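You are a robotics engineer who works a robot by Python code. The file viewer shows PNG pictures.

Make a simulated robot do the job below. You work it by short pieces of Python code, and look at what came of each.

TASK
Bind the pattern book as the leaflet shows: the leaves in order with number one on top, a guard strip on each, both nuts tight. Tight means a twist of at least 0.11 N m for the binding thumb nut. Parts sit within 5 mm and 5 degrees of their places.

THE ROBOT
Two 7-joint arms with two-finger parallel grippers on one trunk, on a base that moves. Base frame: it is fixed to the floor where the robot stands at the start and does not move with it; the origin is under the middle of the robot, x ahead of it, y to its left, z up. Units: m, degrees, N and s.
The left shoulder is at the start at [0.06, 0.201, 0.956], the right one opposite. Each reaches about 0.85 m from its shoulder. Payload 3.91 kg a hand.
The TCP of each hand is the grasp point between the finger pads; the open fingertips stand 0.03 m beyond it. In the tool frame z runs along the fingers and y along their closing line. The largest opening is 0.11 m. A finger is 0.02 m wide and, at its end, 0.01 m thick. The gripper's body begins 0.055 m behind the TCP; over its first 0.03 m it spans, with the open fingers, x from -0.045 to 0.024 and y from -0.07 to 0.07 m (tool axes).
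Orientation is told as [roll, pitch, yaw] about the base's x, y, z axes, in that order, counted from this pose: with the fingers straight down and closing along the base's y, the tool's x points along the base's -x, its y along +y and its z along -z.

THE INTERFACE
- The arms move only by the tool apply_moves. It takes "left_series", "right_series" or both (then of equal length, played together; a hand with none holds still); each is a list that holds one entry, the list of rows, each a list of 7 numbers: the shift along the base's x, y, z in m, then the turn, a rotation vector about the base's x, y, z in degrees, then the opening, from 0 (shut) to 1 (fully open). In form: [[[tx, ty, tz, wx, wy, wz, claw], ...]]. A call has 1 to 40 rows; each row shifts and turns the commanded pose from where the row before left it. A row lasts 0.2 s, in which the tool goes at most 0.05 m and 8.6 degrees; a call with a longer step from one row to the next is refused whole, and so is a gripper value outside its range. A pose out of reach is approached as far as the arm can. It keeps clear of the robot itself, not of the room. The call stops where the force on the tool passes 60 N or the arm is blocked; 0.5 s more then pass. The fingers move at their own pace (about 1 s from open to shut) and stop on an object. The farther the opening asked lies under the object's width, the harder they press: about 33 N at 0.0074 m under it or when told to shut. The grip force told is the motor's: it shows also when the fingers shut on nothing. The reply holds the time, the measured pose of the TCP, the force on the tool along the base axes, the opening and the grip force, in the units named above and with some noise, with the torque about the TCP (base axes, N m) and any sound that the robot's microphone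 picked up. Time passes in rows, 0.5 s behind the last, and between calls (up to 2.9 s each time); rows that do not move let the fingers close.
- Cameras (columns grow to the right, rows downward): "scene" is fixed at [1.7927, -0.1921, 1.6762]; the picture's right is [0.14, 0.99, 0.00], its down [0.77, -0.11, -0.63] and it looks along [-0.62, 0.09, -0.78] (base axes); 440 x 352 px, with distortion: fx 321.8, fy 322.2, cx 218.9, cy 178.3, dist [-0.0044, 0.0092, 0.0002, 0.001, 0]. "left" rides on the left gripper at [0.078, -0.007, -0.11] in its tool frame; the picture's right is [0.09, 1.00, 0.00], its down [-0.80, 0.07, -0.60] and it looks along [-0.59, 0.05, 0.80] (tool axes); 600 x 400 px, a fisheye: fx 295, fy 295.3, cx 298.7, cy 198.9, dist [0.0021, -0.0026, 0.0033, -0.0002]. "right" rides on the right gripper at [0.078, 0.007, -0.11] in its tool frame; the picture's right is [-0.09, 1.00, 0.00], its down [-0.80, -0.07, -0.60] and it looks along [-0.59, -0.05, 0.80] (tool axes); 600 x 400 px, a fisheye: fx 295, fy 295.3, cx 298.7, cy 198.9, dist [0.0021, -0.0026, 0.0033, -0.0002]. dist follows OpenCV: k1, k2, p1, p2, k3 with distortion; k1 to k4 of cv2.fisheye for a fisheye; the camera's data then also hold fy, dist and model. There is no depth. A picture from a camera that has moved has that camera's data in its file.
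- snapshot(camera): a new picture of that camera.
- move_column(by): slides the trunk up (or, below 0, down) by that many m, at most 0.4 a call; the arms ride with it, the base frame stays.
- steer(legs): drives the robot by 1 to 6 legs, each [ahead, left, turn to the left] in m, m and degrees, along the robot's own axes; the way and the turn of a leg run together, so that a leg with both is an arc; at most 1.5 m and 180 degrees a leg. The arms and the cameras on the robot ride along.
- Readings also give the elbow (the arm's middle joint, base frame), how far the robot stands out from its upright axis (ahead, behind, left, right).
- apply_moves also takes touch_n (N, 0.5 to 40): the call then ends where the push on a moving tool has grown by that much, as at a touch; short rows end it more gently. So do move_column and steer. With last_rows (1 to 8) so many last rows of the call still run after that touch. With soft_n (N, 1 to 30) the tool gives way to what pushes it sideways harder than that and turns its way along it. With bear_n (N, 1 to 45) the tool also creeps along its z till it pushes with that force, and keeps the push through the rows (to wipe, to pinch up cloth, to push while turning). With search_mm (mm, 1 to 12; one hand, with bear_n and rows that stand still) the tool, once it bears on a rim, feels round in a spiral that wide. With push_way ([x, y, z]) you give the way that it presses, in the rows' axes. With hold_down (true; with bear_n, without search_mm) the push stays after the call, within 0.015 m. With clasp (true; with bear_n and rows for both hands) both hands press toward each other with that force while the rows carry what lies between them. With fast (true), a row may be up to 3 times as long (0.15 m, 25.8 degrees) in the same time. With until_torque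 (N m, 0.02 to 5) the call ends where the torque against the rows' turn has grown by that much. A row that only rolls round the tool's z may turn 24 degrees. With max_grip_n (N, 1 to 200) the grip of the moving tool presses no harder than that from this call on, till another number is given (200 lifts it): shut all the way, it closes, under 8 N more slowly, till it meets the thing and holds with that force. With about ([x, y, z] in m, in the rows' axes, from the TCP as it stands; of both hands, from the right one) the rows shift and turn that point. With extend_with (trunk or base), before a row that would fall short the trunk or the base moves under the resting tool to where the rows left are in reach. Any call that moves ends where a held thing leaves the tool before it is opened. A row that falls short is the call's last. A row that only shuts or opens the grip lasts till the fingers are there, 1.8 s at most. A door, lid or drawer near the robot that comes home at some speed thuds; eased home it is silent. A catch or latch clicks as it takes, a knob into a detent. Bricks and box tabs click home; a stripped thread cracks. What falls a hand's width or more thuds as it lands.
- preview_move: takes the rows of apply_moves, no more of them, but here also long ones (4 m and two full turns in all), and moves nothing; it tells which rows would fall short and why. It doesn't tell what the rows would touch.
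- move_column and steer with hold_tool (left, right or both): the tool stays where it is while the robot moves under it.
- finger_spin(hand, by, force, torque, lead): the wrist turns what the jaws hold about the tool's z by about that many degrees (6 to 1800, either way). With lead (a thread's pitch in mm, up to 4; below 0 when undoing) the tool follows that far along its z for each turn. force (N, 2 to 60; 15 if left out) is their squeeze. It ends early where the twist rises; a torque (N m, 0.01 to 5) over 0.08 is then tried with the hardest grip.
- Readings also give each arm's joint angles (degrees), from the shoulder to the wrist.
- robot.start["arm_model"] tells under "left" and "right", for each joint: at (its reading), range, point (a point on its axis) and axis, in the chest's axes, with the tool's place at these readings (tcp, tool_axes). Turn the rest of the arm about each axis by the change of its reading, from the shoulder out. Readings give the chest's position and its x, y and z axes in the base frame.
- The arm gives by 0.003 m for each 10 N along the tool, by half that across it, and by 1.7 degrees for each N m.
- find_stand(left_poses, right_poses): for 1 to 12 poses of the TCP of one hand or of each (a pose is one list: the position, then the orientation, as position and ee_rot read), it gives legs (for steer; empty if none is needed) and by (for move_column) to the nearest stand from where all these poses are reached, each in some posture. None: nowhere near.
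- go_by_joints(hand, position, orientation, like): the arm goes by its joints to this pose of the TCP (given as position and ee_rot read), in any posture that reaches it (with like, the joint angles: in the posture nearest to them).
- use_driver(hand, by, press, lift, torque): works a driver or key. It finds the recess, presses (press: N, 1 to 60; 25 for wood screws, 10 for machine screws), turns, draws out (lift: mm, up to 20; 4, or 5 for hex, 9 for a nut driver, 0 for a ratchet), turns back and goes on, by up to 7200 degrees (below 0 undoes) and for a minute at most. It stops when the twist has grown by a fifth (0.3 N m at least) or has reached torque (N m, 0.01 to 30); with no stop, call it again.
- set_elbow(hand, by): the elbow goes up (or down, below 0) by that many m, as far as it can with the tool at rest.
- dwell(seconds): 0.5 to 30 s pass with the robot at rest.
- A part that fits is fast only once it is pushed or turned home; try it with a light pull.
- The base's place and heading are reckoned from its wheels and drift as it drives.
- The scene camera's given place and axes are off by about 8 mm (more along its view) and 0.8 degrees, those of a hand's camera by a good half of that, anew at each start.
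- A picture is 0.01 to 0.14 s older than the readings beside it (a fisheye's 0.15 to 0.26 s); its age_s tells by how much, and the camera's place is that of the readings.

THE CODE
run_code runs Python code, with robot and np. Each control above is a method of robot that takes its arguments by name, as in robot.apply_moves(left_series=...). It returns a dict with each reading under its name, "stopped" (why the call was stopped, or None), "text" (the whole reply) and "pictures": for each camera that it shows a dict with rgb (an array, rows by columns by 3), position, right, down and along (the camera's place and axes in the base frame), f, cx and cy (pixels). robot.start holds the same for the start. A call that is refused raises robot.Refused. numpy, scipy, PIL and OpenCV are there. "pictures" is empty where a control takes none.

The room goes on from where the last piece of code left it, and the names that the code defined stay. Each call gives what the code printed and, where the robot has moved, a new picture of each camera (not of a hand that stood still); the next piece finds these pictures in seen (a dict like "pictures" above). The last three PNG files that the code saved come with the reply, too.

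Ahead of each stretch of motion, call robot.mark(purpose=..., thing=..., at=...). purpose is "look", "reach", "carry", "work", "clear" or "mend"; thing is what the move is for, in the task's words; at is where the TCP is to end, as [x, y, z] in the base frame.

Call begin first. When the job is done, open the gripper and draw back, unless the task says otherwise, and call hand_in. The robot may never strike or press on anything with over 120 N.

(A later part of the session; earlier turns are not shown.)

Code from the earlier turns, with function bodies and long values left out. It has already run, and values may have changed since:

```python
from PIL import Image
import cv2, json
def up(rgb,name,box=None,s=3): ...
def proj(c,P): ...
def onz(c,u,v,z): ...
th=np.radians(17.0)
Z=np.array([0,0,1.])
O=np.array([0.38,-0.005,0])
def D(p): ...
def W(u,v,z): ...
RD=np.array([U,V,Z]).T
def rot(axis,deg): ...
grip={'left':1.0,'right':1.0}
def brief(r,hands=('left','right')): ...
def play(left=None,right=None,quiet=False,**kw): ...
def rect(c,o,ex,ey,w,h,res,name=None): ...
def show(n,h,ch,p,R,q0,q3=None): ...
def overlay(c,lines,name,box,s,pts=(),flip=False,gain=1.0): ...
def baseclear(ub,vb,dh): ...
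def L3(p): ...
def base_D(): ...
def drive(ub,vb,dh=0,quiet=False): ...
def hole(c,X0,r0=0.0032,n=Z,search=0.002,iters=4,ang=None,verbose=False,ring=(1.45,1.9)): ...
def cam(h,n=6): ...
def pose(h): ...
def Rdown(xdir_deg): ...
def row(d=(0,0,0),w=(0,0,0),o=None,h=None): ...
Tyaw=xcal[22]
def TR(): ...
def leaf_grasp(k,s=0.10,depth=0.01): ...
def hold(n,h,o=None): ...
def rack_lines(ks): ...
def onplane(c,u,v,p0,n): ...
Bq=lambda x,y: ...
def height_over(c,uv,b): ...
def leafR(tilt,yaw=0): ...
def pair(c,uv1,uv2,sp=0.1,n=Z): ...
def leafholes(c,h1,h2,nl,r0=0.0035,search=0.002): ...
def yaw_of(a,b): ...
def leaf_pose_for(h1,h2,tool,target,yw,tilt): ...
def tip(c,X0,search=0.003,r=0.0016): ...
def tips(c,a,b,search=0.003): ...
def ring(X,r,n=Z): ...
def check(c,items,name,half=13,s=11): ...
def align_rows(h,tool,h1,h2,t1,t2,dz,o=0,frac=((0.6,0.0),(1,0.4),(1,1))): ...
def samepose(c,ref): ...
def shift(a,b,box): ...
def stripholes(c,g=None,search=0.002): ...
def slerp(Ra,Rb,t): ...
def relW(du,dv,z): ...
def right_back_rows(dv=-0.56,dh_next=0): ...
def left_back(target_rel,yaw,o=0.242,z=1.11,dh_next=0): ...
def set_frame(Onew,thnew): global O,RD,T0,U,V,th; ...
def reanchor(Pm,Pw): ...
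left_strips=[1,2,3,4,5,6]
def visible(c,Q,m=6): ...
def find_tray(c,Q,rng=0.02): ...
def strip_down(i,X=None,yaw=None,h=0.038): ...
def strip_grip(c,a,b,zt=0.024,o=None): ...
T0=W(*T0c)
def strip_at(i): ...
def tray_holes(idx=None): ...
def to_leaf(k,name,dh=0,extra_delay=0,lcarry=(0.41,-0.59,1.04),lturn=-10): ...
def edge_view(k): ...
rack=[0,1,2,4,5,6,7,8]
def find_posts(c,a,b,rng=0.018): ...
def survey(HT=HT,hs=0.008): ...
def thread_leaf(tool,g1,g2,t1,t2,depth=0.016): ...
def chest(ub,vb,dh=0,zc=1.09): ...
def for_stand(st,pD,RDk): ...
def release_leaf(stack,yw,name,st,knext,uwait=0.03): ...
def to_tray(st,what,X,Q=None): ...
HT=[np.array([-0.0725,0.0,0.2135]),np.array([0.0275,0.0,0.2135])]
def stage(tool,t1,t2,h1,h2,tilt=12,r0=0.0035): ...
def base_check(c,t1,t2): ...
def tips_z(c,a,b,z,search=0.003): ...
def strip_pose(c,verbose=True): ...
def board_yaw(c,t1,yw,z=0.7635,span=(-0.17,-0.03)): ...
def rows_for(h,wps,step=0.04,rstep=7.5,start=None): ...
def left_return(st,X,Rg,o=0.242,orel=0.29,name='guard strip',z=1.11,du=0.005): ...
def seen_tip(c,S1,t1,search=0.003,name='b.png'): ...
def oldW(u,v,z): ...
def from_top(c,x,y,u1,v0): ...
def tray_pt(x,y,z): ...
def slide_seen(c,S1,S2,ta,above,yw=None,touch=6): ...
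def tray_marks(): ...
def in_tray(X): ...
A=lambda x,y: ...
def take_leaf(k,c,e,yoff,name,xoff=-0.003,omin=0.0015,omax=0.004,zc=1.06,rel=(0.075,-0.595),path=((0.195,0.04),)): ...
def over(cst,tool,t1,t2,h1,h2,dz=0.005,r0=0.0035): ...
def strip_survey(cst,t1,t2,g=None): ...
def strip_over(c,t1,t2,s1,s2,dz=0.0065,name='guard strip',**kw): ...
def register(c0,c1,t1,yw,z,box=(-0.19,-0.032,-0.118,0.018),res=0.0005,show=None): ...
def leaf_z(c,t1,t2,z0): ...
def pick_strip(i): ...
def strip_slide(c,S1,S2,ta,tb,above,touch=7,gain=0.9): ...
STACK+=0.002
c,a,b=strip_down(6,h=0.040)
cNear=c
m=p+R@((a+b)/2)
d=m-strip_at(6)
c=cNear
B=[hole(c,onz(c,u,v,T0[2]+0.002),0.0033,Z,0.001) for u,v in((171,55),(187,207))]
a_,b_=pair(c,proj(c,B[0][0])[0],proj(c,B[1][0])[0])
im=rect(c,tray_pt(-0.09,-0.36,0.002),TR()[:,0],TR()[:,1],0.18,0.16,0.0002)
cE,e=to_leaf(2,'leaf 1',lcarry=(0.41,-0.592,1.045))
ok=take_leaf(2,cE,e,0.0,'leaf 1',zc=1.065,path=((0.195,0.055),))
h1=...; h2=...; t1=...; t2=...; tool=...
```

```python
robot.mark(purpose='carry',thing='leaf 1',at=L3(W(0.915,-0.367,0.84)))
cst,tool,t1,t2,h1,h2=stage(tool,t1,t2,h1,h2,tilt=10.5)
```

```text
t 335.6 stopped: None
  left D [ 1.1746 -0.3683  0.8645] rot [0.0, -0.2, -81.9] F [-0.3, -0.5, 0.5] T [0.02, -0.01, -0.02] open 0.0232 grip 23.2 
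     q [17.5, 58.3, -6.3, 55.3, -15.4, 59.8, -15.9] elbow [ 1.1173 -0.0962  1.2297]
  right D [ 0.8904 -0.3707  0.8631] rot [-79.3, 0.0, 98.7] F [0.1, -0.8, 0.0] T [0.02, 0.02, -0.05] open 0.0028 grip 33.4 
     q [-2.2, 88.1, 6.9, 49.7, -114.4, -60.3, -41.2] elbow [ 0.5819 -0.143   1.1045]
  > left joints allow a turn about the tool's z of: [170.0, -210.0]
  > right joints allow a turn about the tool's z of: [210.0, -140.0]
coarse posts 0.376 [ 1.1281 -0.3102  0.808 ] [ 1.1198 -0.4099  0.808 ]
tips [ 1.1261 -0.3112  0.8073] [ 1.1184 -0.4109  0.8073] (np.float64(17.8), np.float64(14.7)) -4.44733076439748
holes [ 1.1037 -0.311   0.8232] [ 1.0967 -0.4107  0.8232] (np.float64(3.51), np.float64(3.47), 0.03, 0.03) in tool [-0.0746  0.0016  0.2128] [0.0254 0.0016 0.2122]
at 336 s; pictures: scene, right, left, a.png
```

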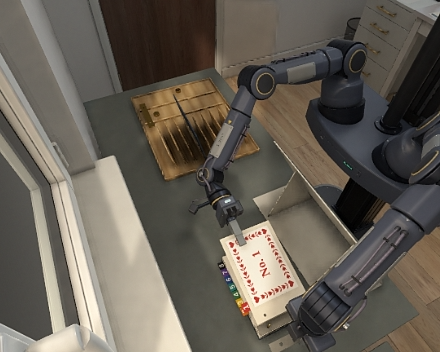

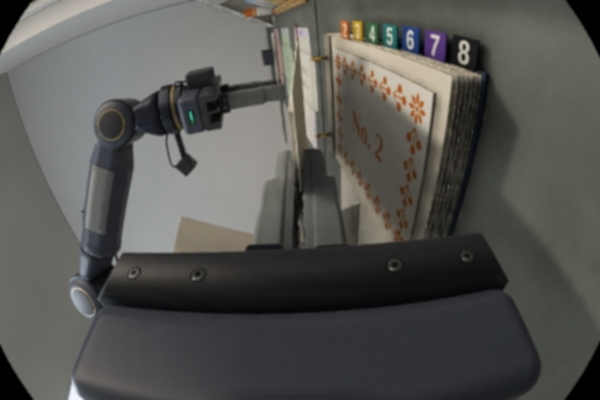

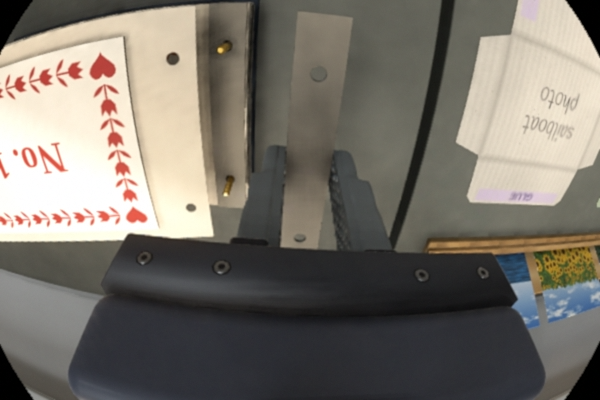

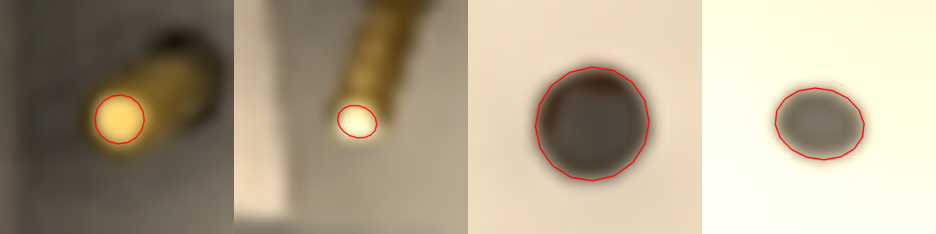

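```python
cl,tool,g1,g2,ta=over(cst,tool,t1,t2,h1,h2)
```

```text
shift [ 22.0021   1.2633 -10.8578] turn -0.4
over (np.float64(3.44), np.float64(3.42), 0.1, 0.07) [-1.5923 -0.4547  4.3809] [-1.6861 -0.4473  4.3809]
seen tip vs hole [ 0.7     0.2    -4.3809] vs reckoned [-0.8923 -0.2547  0.    ] 107.9
at 337 s; pictures: scene, right, b.png, c.png
```

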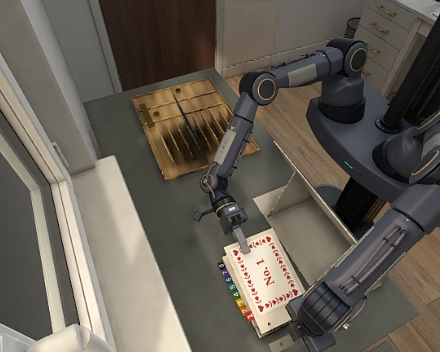

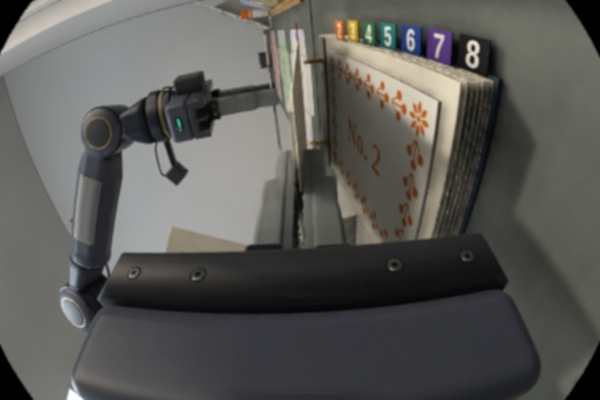

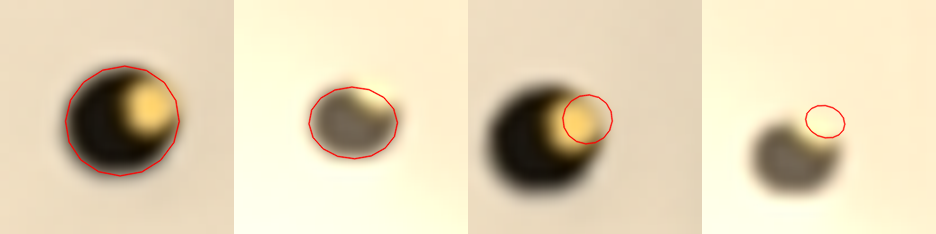

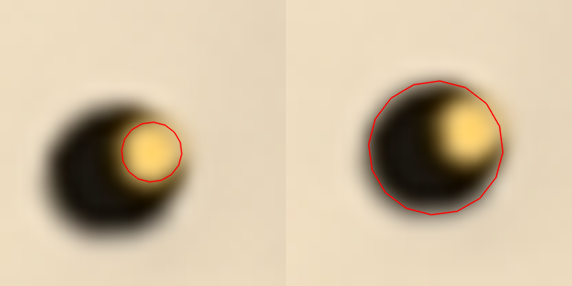

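```python
dd=(ta-t1)*0.25; print(STACK, thread_leaf(tool,g1,g2,t1+dd,t2+dd,0.011))
```

```text
shift [  1.4241   0.1905 -15.3809] turn 0.05
t 337.9 stopped: None
  right D [ 0.9129 -0.3683  0.8375] rot [-79.3, 0.0, 98.4] F [0.5, -0.6, -1.4] T [0.0, 0.07, -0.01] open 0.0028 grip 32.9 
     q [-2.8, 93.9, 9.0, 44.6, -115.8, -58.4, -41.2] elbow [ 0.5976 -0.1437  1.0782]
  > right joints allow a turn about the tool's z of: [210.0, -140.0]
holes now [-0.13    0.0183 -8.7518] [-0.1208  0.0179 -9.0202]
0.7909999999999999 True
at 338 s; pictures: scene, right, a.png
```

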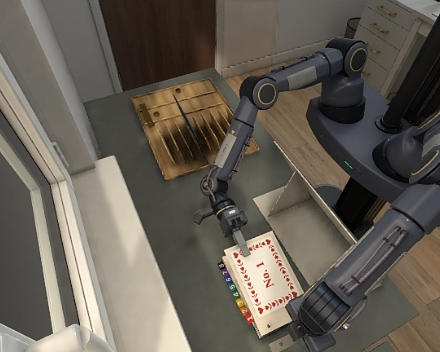

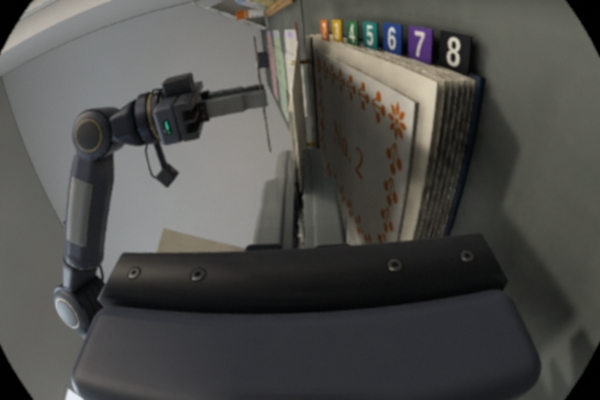

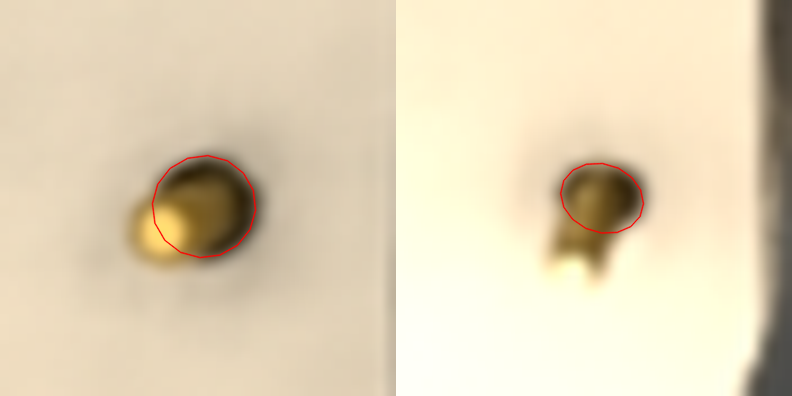

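```python
BAR=(-0.001,-0.3112,0.0005); NUT2=(0.004,-0.273,0.001)
XB=tray_pt(*BAR); print(D(XB),D(leaf_grasp(5)[0]))
for st in[(0.16,0.275,-8),(0.19,0.27,0),(0.19,0.26,0),(0.17,0.27,-4)]:
    print(st,'clear',baseclear(*st)); ch=chest(*st)
    show(' bar',"left",ch,XB+Z*0.024,Rdown(180+Tyaw),[-23,82,-18,50,-1,55,106])
    show(' bar hi',"left",ch,W(D(XB)[0]+0.012,D(XB)[1],1.11),Rdown(180+Tyaw),[-28,59,-19,35,-3,92,104])
    pg,Rg=leaf_grasp(5)
    show(' cover',"right",ch,pg,Rg,[13,85,25,86,-109,-48,-150]); show(' pre',"right",ch,pg-Rg[:,2]*0.085,Rg,[13,85,25,86,-109,-48,-150])
```

```text
[ 0.201  -0.4018  0.7773] [ 0.318  -0.2985  0.8666]
(0.16, 0.275, -8) clear 0.0144274101665742
 bar err 0.0000 [ -9.  83. -20.  38.  -1.  63. 101.] elbow [ 0.27  -0.134  1.15 ] wrist [ 0.201 -0.402  1.006]
 bar hi err 0.0000 [-14.  68. -19.  11.  -2. 105.  99.] elbow [ 0.283 -0.108  1.236] wrist [ 0.213 -0.402  1.315]
 cover err 0.0000 [  -7.   98.   21.   47. -116.  -58. -122.] elbow [-0.039 -0.091  1.059] wrist [ 0.114 -0.284  0.867]
 pre err 0.0000 [   2.   92.   18.   56. -119.  -63. -125.] elbow [-0.102 -0.088  1.077] wrist [ 0.029 -0.278  0.867]
(0.19, 0.27, 0) clear 0.024999999999999994
 bar err 0.0000 [-15.  98. -18.  10.  -1.  77. 103.] elbow [ 0.292 -0.111  1.074] wrist [ 0.201 -0.402  1.006]
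 bar hi err 0.0229 [-22.  76. -14.   3.  -6. 106. 102.] elbow [ 0.304 -0.092  1.21 ] wrist [ 0.22  -0.376  1.308]
 cover err 0.0000 [   7.   90.   21.   62. -114.  -56. -131.] elbow [-0.048 -0.124  1.08 ] wrist [ 0.114 -0.284  0.867]
 pre err 0.0000 [  15.   84.   17.   68. -118.  -63. -132.] elbow [-0.104 -0.114  1.096] wrist [ 0.029 -0.278  0.867]
(0.19, 0.26, 0) clear 0.014999999999999986
 bar err 0.0000 [-17.  93. -18.  22.  -1.  71. 104.] elbow [ 0.291 -0.121  1.108] wrist [ 0.201 -0.402  1.006]
 bar hi err 0.0153 [-22.  76. -15.   3.  -4. 107. 103.] elbow [ 0.302 -0.101  1.212] wrist [ 0.218 -0.385  1.311]
 cover err 0.0000 [   7.   89.   21.   65. -114.  -55. -133.] elbow [-0.054 -0.134  1.083] wrist [ 0.114 -0.284  0.867]
 pre err 0.0000 [  15.   83.   18.   70. -117.  -62. -134.] elbow [-0.109 -0.122  1.099] wrist [ 0.029 -0.278  0.867]
(0.17, 0.27, -4) clear 0.01661372434051292
 bar err 0.0000 [-13.  88. -19.  30.  -1.  67. 102.] elbow [ 0.279 -0.126  1.13 ] wrist [ 0.201 -0.402  1.006]
 bar hi err 0.0072 [-17.  74. -17.   3.  -3. 108. 101.] elbow [ 0.289 -0.108  1.213] wrist [ 0.215 -0.394  1.313]
 cover err 0.0000 [  -0.   94.   21.   55. -115.  -56. -127.] elbow [-0.048 -0.112  1.07 ] wrist [ 0.114 -0.284  0.867]
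 pre err 0.0000 [   8.   88.   18.   63. -118.  -62. -129.] elbow [-0.108 -0.104  1.087] wrist [ 0.029 -0.278  0.867]
at 338 s; pictures: none, as the robot has not moved
```

```python
stn=(0.165,0.277,-7)
release_leaf(STACK,yaw_of(t1,t2),'leaf 1',stn,5,uwait=0.03); STACK+=0.0015
cs,t1,t2,s1,s2=strip_survey(cst,t1,t2,[(0.05,0,0.024),(-0.05,0,0.024)])
print(leaf_z(cs,t1,t2,t1[2]-0.809+STACK), (STACK-0.809)*1e3)
```

```text
opening 0.04637740731217758
t 343.0 stopped: None
  right D [ 0.7043 -0.3241  1.0381] rot [-90.4, 75.9, 103.2] F [0.5, 0.7, 0.8] T [-0.02, 0.01, 0.04] open 0.0153 grip 0.1 
     q [19.7, 60.8, 19.4, 70.9, -127.3, -77.5, -111.3] elbow [ 0.4253 -0.0786  1.2142]
  > right joints allow a turn about the tool's z of: [290.0, -80.0]
tips moved [ 0.4  -0.35  0.  ] [ 0.3186 -0.3436  0.    ] (np.float64(11.2), np.float64(-0.08)) yaw -4.4940955160360225 before -4.44733076439748 edge -4.238862480344258
strip holes [ 0.0504 -0.0001  0.0229] [-0.0496 -0.0002  0.0229] (np.float64(3.9), np.float64(3.77), 0.02, 0.04)
(np.float64(0.15434856216262755), np.float64(-16.086484270437793)) -16.50000000000018
at 343 s; pictures: scene, right, b.png, c.png
```

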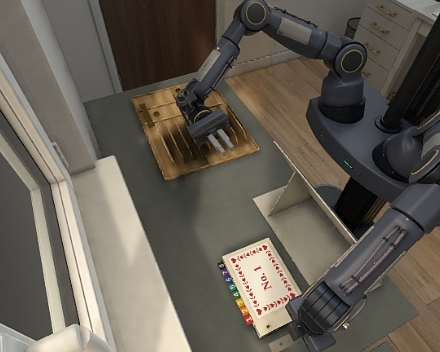

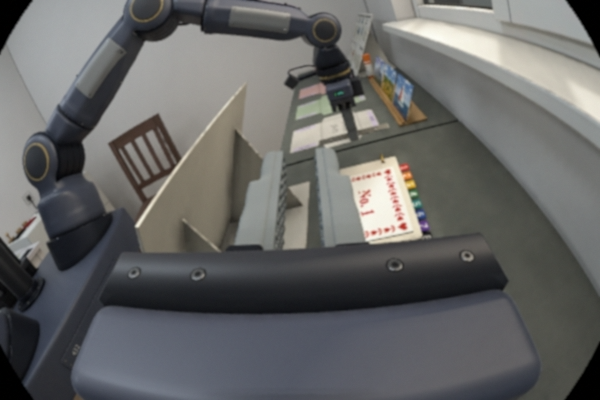

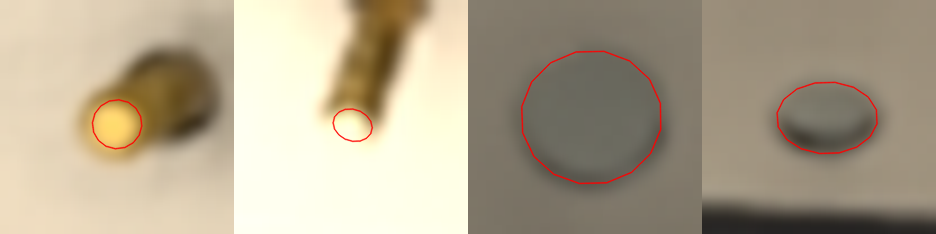

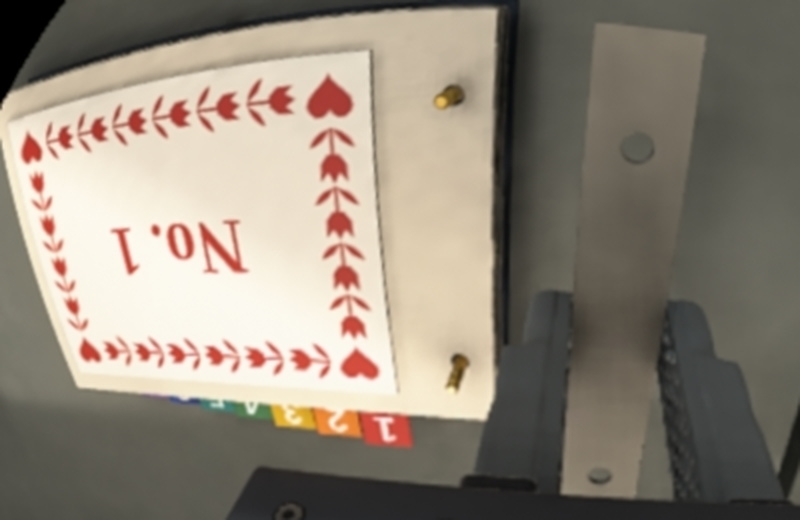

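```python
cs2,S1,S2,ta=strip_over(cs,t1,t2,s1,s2)
```

```text
shift [-52.6086   7.2411 -28.353 ] turn -0.18
registered: shift [ 0.86 -0.3  -0.49] turn -0.04 misfit 0.33
over [ 2.0858 -0.3431  6.175 ] [ 2.2993 -0.3588  6.5757]
seen tip vs hole [-1.2    0.2   -6.175] vs reckoned [ 0.8858 -0.1431  0.    ] 33.1
at 345 s; pictures: scene, left, a.png, b.png
```

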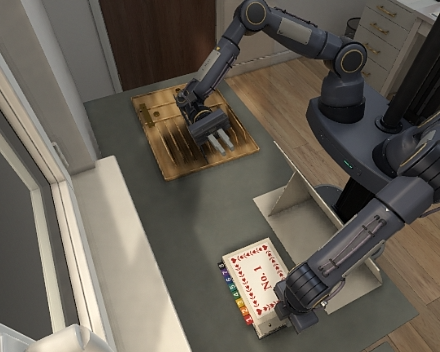

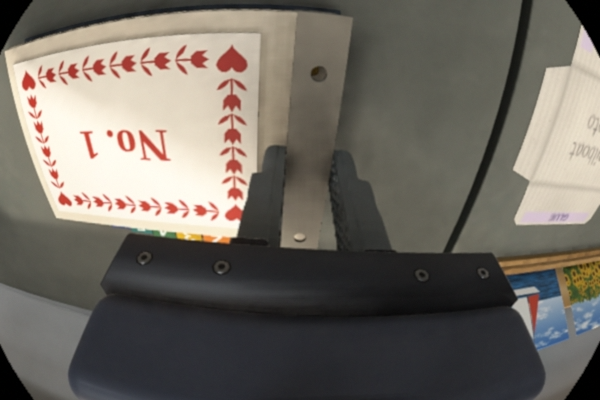

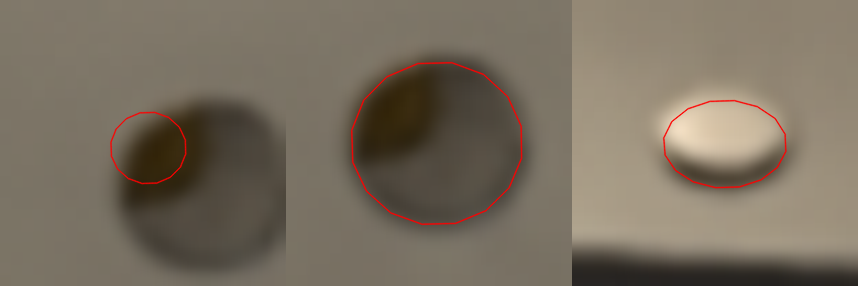

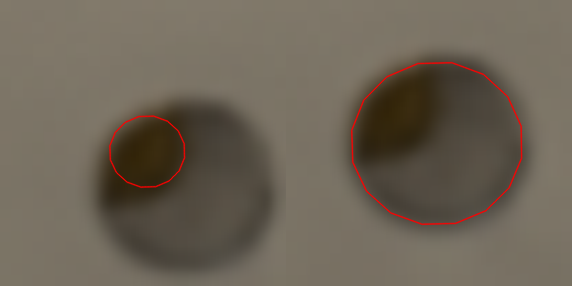

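```python
dd=(ta-t1)*0.25; print(strip_slide(cs2,S1,S2,t1+dd,t2+dd,0.0092))
```

```text
correction [-1.9711  0.3152] -0.12267243200343181 down -0.013675386000145173
t 346.7 stopped: None
  left D [ 1.123  -0.361   0.8231] rot [0.0, -0.1, -82.3] F [-0.6, -0.2, -0.1] T [0.03, -0.05, -0.02] open 0.0232 grip 22.7 
     q [13.7, 61.5, -7.3, 61.7, -16.2, 51.8, -10.2] elbow [ 1.1023 -0.1146  1.2208]
  > left joints allow a turn about the tool's z of: [180.0, -210.0]
True
at 347 s; pictures: scene, left, a.png
```

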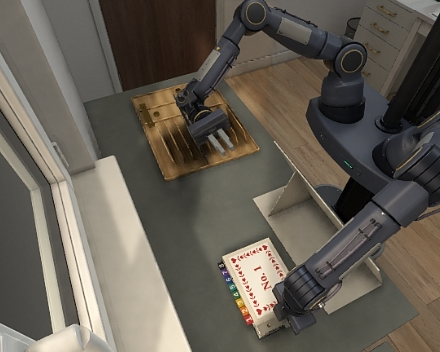

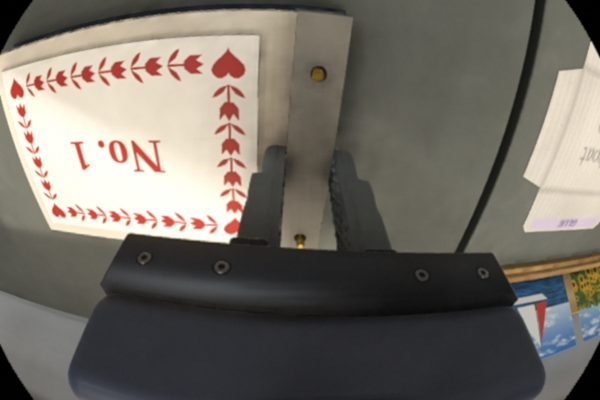

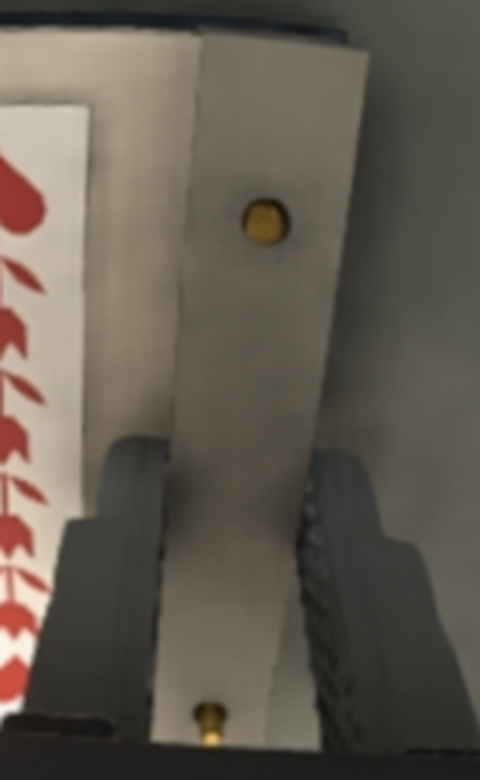

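```python
def to_tray(st,what,X,Q=None):
    robot.mark(purpose='reach',thing=what,at=L3(X+Z*0.31))
    r=drive(*st,quiet=True); assert not r['stopped'],r['text']
    cT=cam('left'); find_tray(cT,Q(),0.03); print(base_D())
    overlay(cT,[ring(x,0.0035) for x in Q()]+rack_lines(rack),'b.png',(160,0,560,250),2.5); return cT
left_return(stn,tray_pt(*BAR),Rdown(180+Tyaw),o=0.255,du=0.012,z=1.09); STACK+=0.002
cT=to_tray(stn,'brass bar',tray_pt(*BAR),tray_marks)
```

```text
t 351.4 stopped: None
  left D [ 0.8962 -0.4236  1.0897] rot [-0.1, 0.1, 13.9] F [-0.2, -0.5, 0.6] T [0.02, -0.03, 0.03] open 0.0278 grip 0.0 
     q [-16.3, 65.7, -21.3, 20.6, -0.5, 97.5, 100.2] elbow [ 0.9417 -0.1132  1.2553]
  > left joints allow a turn about the tool's z of: [270.0, -70.0]
leg [ 0.019 -0.625 -5.164] base [ 0.1837  0.2743 -7.5357]
coarse [43.3109 -1.75   -0.0085  0.    ]
drift [-8.4  0.1] mm -0.93 deg; residuals [0.1 0.1]
[ 0.1811  0.274  -6.607 ]
at 355 s; pictures: scene, right, left, c.png, b.png
```

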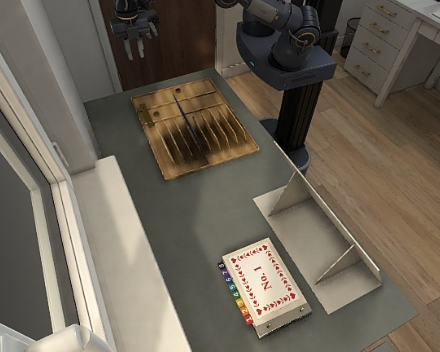

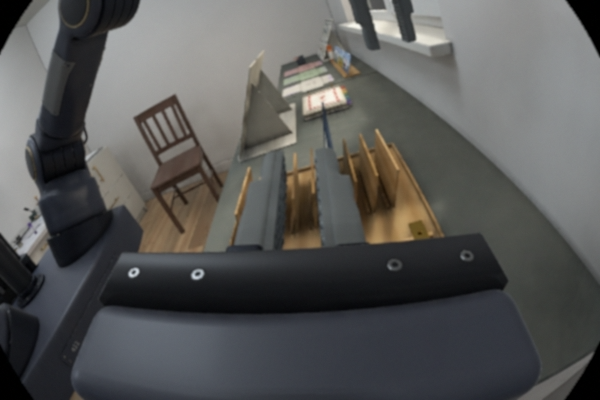

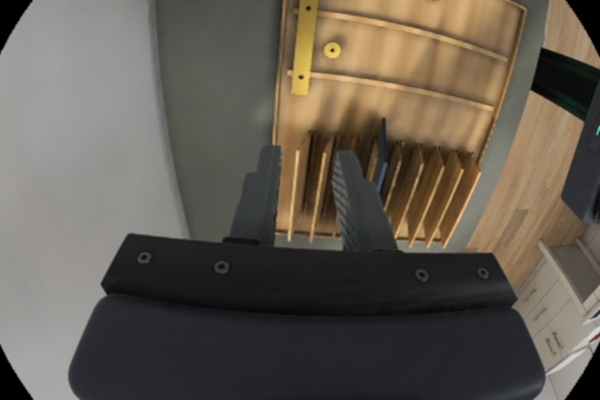

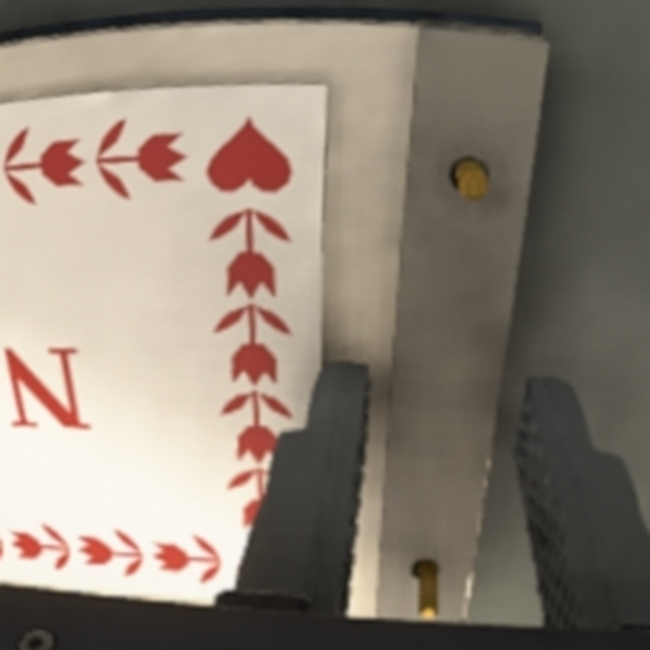

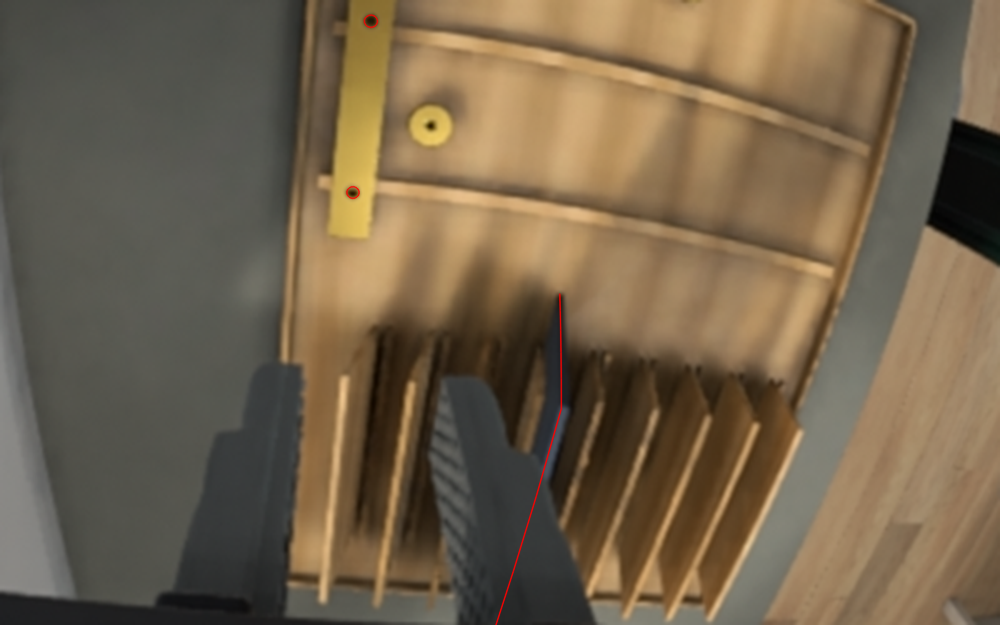

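```python
X=tray_pt(*BAR); Rg=Rdown(180+Tyaw); p,R=pose('left'); h=0.040
robot.mark(purpose='reach',thing='brass bar',at=L3(X+Z*0.024))
rr=rows_for('left',[(X+Z*0.17,Rg,grip['left'],None),(X+Z*(h+0.012),Rg,grip['left'],3),(X+Z*h,Rg,grip['left'],1)],step=0.045,start=(p,R))
t=robot.preview_move(left_series=[rr])['text']; print(t); assert t.startswith('every row')
play(left=rr)
c=cam('left',8); p,R=c['tool']; cBar=c
g=[R.T@(X+Rg[:,0]*0.05-p),R.T@(X-Rg[:,0]*0.05-p)]
a,b,q=stripholes(c,g,0.004); print('holes in tool',a,b,q)
check(c,[(p+R@a,0.0035,Z),(p+R@b,0.0035,Z)],'a.png',s=13)
up(c['rgb'],'b.png',(200,0,460,260),3.5)
```

```text
every row is in reach
t 357.1 stopped: None
  left D [ 0.2017 -0.4005  0.8163] rot [0.2, 0.0, 7.6] F [-0.2, 0.5, 0.2] T [0.02, 0.01, -0.02] open 0.0278 grip 0.1 
     q [-12.4, 84.0, -20.2, 34.6, 0.5, 65.3, 102.2] elbow [ 0.2789 -0.1254  1.1533]
  > left joints allow a turn about the tool's z of: [290.0, -80.0]
holes in tool [0.0526 0.001  0.0399] [-0.0474  0.0007  0.0399] (np.float64(3.56), np.float64(3.22), 0.03, 0.21)
at 357 s; pictures: scene, left, a.png, b.png
```

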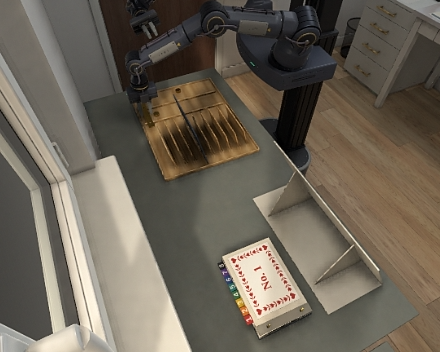

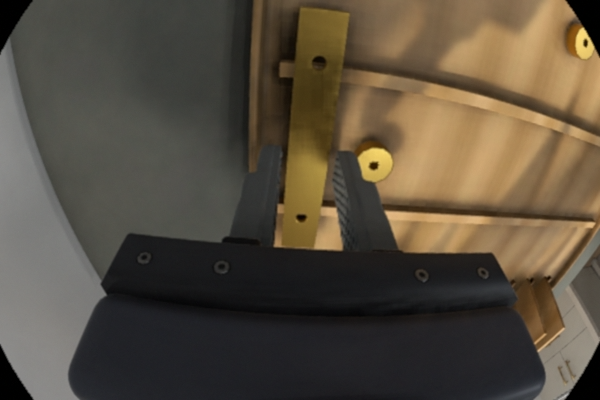

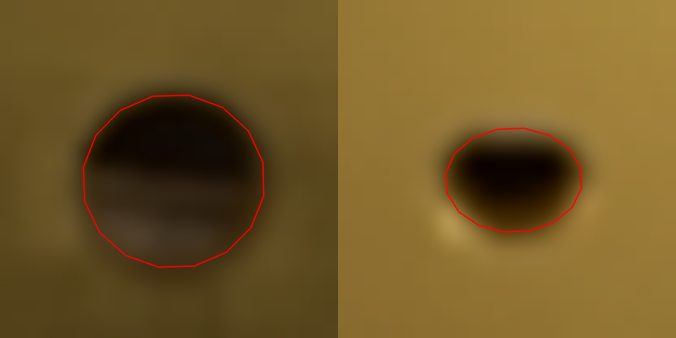

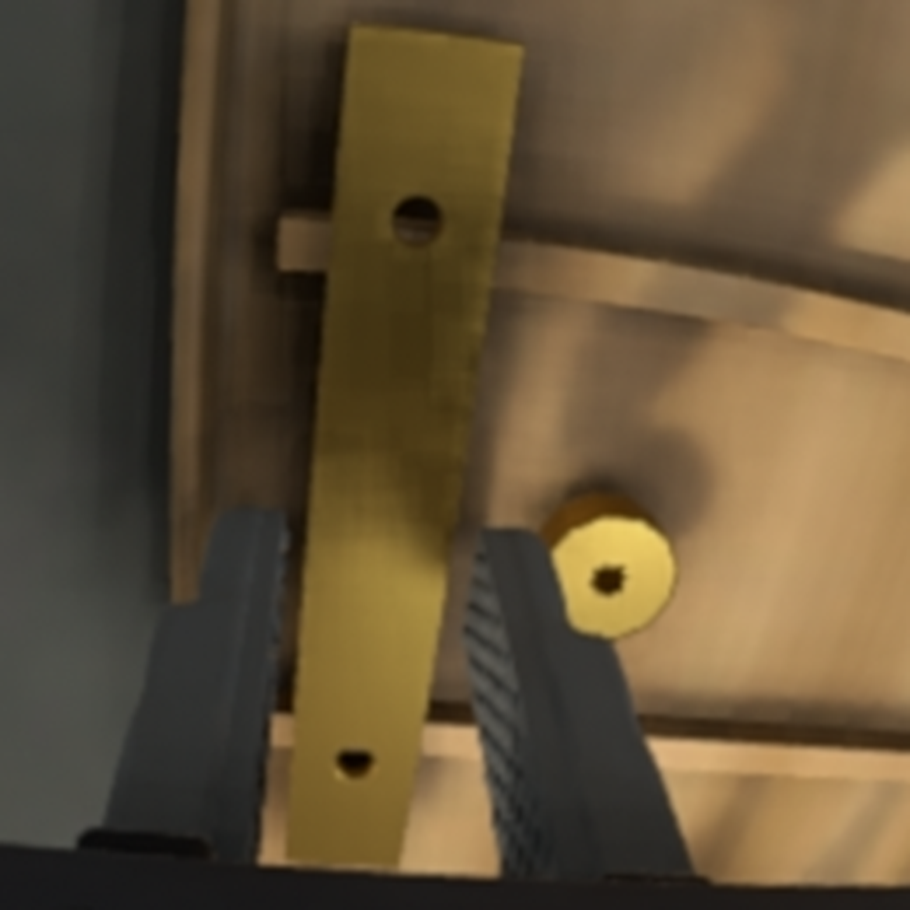

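```python
c=cBar; p,R=c['tool']
for zt in(0.0385,0.0399):
    res=0.0001; im=rect(c,p+R@np.array([0.085,-0.04,zt]),R[:,1],-R[:,0],0.10,0.17,res).astype(float)
    y=im[...,1]-im[...,2]*1.1
    # ends and sides of the bar
    col=y[:,380:440].mean(1); dcol=np.gradient(cv2.GaussianBlur(col[:,None],(0,0),3)[:,0])
    e0=np.argmax(dcol[:150]); e1=1500+np.argmin(dcol[1500:1690])
    out=[]
    for r0 in(150,500,700):
        rowp=y[r0:r0+60].mean(0); dr=np.gradient(cv2.GaussianBlur(rowp[:,None],(0,0),3)[:,0]); out.append((250+np.argmax(dr[250:330]),490+np.argmin(dr[490:570])))
    print(zt,'ends',85-e0*0.1,85-e1*0.1,'sides',[(round(x*0.1-40,1),round(z*0.1-40,1)) for x,z in out])
im=np.ascontiguousarray(np.clip(im*1.4,0,255).astype(np.uint8))
for yy in(-25,-14,14,25): cv2.line(im,(int((yy+0.85+40)*10),750),(int((yy+0.85+40)*10),950),(255,0,0),2)
Image.fromarray(im).resize((600,1020)).save('a.png')
```

```text
0.0385 ends 80.4 -74.10000000000002 sides [(np.float64(-10.9), np.float64(12.6)), (np.float64(-11.1), np.float64(12.4)), (np.float64(-11.3), np.float64(12.3))]
0.0399 ends 80.4 -75.5 sides [(np.float64(-10.9), np.float64(12.8)), (np.float64(-11.1), np.float64(12.5)), (np.float64(-11.3), np.float64(12.5))]
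at 357 s; pictures: a.png
```

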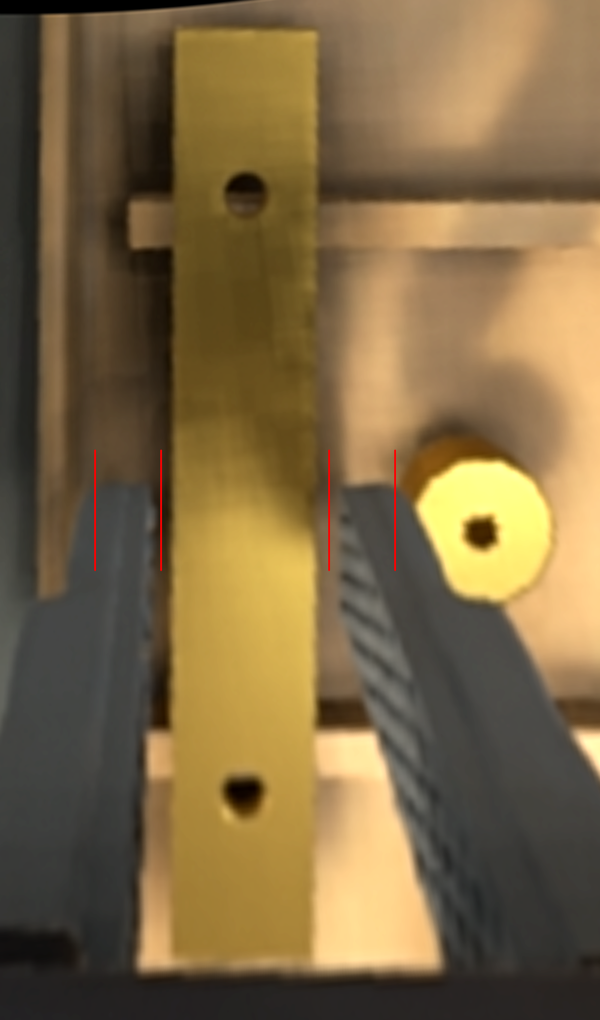

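```python
a=np.array([0.0528,0.0008,0.0383]); b=np.array([-0.0472,0.0004,0.0383])
p,R=c['tool']; m=(a+b)/2; dn=p+R@m-tray_pt(*BAR); print('near-view offset',RD.T@dn*1e3)
d=R@np.array([m[0],m[1],m[2]-0.0238]); dy=yaw_of(rot(Z,-90)@R@(a-b),0*a)-yaw_of(rot(Z,-90)@R[:,0],0*a); print(RD.T@d*1e3,dy)
o=grip['left']
r=play(left=rows_for('left',[(p+d*[1,1,0.3],rot(Z,dy)@R,o,1),(p+d,rot(Z,dy)@R,o,2)],start=(p,R)),touch_n=5,quiet=True)
if r['stopped']: brief(r,['left'])
else:
    r=play(left=[row(o=0.0)],max_grip_n=35)
    set_frame(O+dn*[1,1,0]*0.5,th)
    c=cam('left',8); cBar2=c; print(stripholes(c)); up(c['rgb'],'b.png',(200,0,460,260),3.5)
```

```text
near-view offset [-1.7311  0.3513  0.6781]
[ -2.7609   0.8172 -14.4969] -0.22918119648361523
t 358.9 stopped: None
  left D [ 0.1979 -0.4007  0.8017] rot [0.2, 0.0, 7.2] F [0.3, 0.3, 0.7] T [0.0, 0.03, -0.02] open 0.0232 grip 33.0 
     q [-12.2, 85.7, -20.2, 33.7, 0.4, 64.6, 102.1] elbow [ 0.276  -0.1262  1.1431]
  > left joints allow a turn about the tool's z of: [280.0, -70.0]
(array([ 0.049 , -0.0002,  0.0246]), array([-0.051 ,  0.0002,  0.0246]), (np.float64(3.5), np.float64(3.21), 0.05, 0.07))
at 359 s; pictures: scene, left, b.png
```

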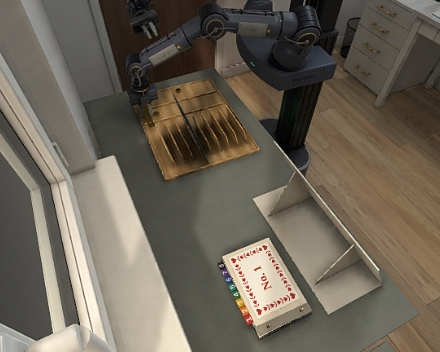

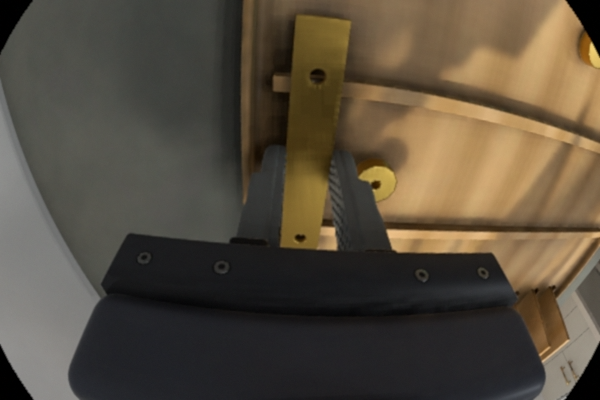

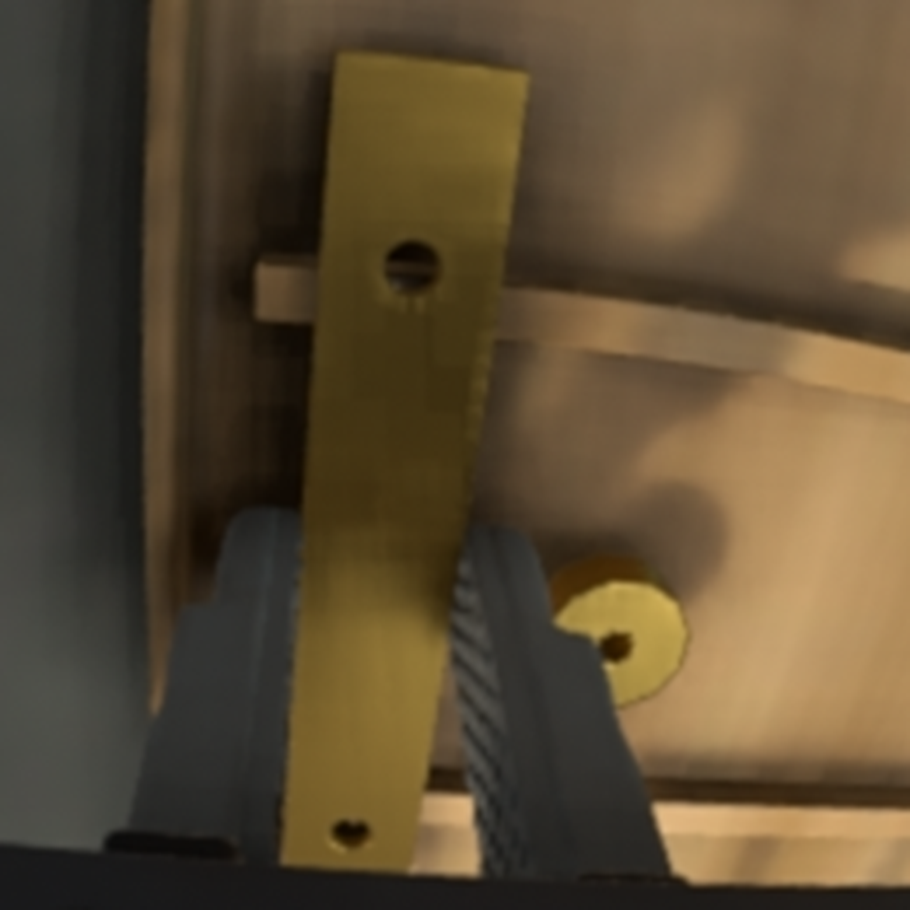

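```python
cE,e=to_leaf(5,'front cover',lcarry=(0.45,-0.565,1.05))
cB=cam('left',8); print(stripholes(cB))
```

```text
every row is in reach
t 363.3 stopped: None
  left D [ 0.5645 -0.3401  1.0485] rot [-0.3, 0.2, -87.2] F [0.2, 0.3, -1.8] T [0.01, 0.0, 0.01] open 0.0232 grip 32.5 
     q [16.4, 41.9, -6.9, 50.1, -13.9, 81.2, -22.0] elbow [ 0.4965 -0.0369  1.3045]
  right D [ 0.2605 -0.2933  0.8682] rot [-90.9, 75.7, 96.9] F [-0.1, -0.6, -0.2] T [-0.02, 0.04, -0.01] open 0.0153 grip 0.0 
     q [4.9, 91.2, 21.7, 58.0, -121.6, -60.3, -125.3] elbow [-0.0891 -0.0923  1.075 ]
  > left joints allow a turn about the tool's z of: [160.0, -210.0]
  > right joints allow a turn about the tool's z of: [300.0, -50.0]
leaf edge in tool [-0.0008  0.0006  0.0486]
(array([0.0491, 0.0001, 0.024 ]), array([-0.0509,  0.0002,  0.024 ]), (np.float64(3.76), np.float64(3.72), 0.08, 0.06))
at 363 s; pictures: scene, right, left, a.png
```

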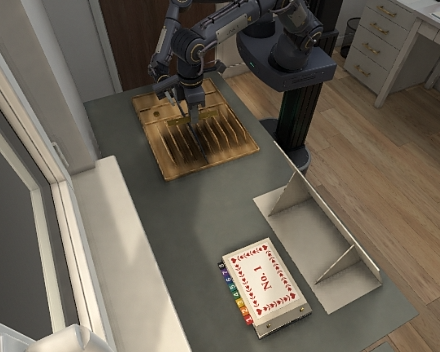

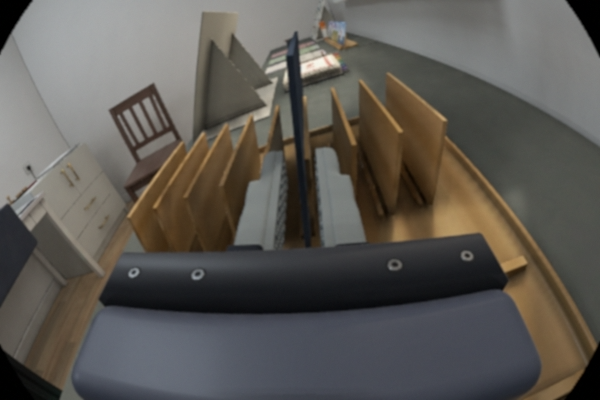

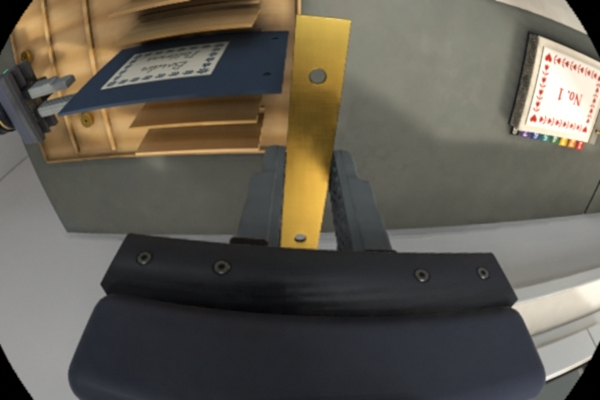

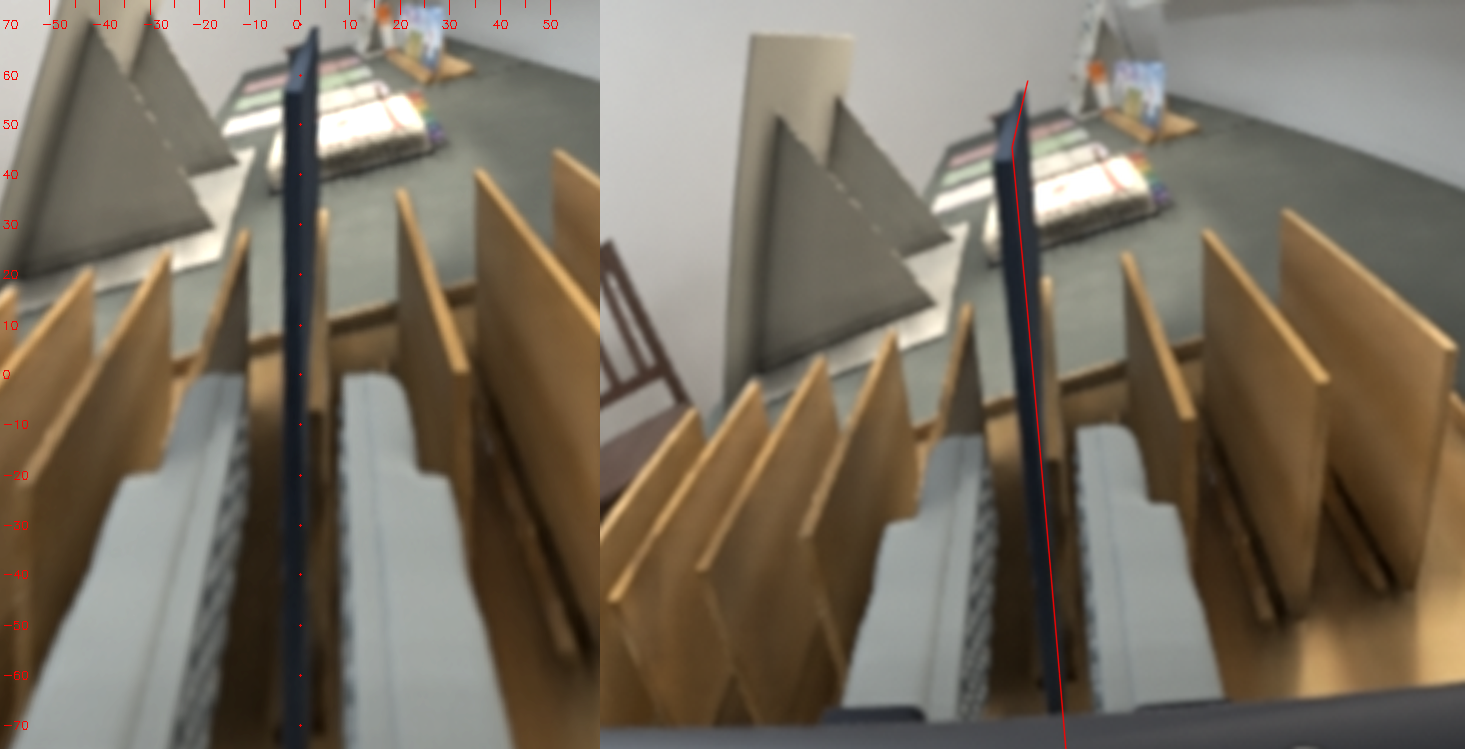

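```python
ok=take_leaf(5,cE,e,-0.0013,'front cover',omin=0.0015,omax=0.005,zc=1.07,path=((0.07,0.06),(0.195,0.11))); print(ok)
if ok:
    cl=cam('left',8); up(cl['rgb'],'a.png',(0,0,360,260),2.7)
```

```text
t 365.3 stopped: None
  right D [ 0.3182 -0.2949  0.862 ] rot [-89.9, 75.9, 97.4] F [0.5, 0.6, -0.8] T [0.03, -0.09, 0.07] open 0.0035 grip 33.0 
     q [-1.0, 95.5, 23.3, 53.4, -119.1, -56.3, -125.5] elbow [-0.0489 -0.0988  1.0632]
  > right joints allow a turn about the tool's z of: [300.0, -50.0]
every row is in reach
t 369.4 stopped: None
  right D [ 0.1878 -0.3261  1.0705] rot [-78.7, 0.0, 93.4] F [-0.4, -0.4, -0.2] T [-0.05, 0.15, 0.03] open 0.0037 grip 32.8 
     q [-4.8, 57.5, 6.9, 69.3, -116.5, -61.3, -28.1] elbow [-0.0969 -0.0406  1.2675]
  > right joints allow a turn about the tool's z of: [200.0, -160.0]
True
at 369 s; pictures: scene, right, a.png
```

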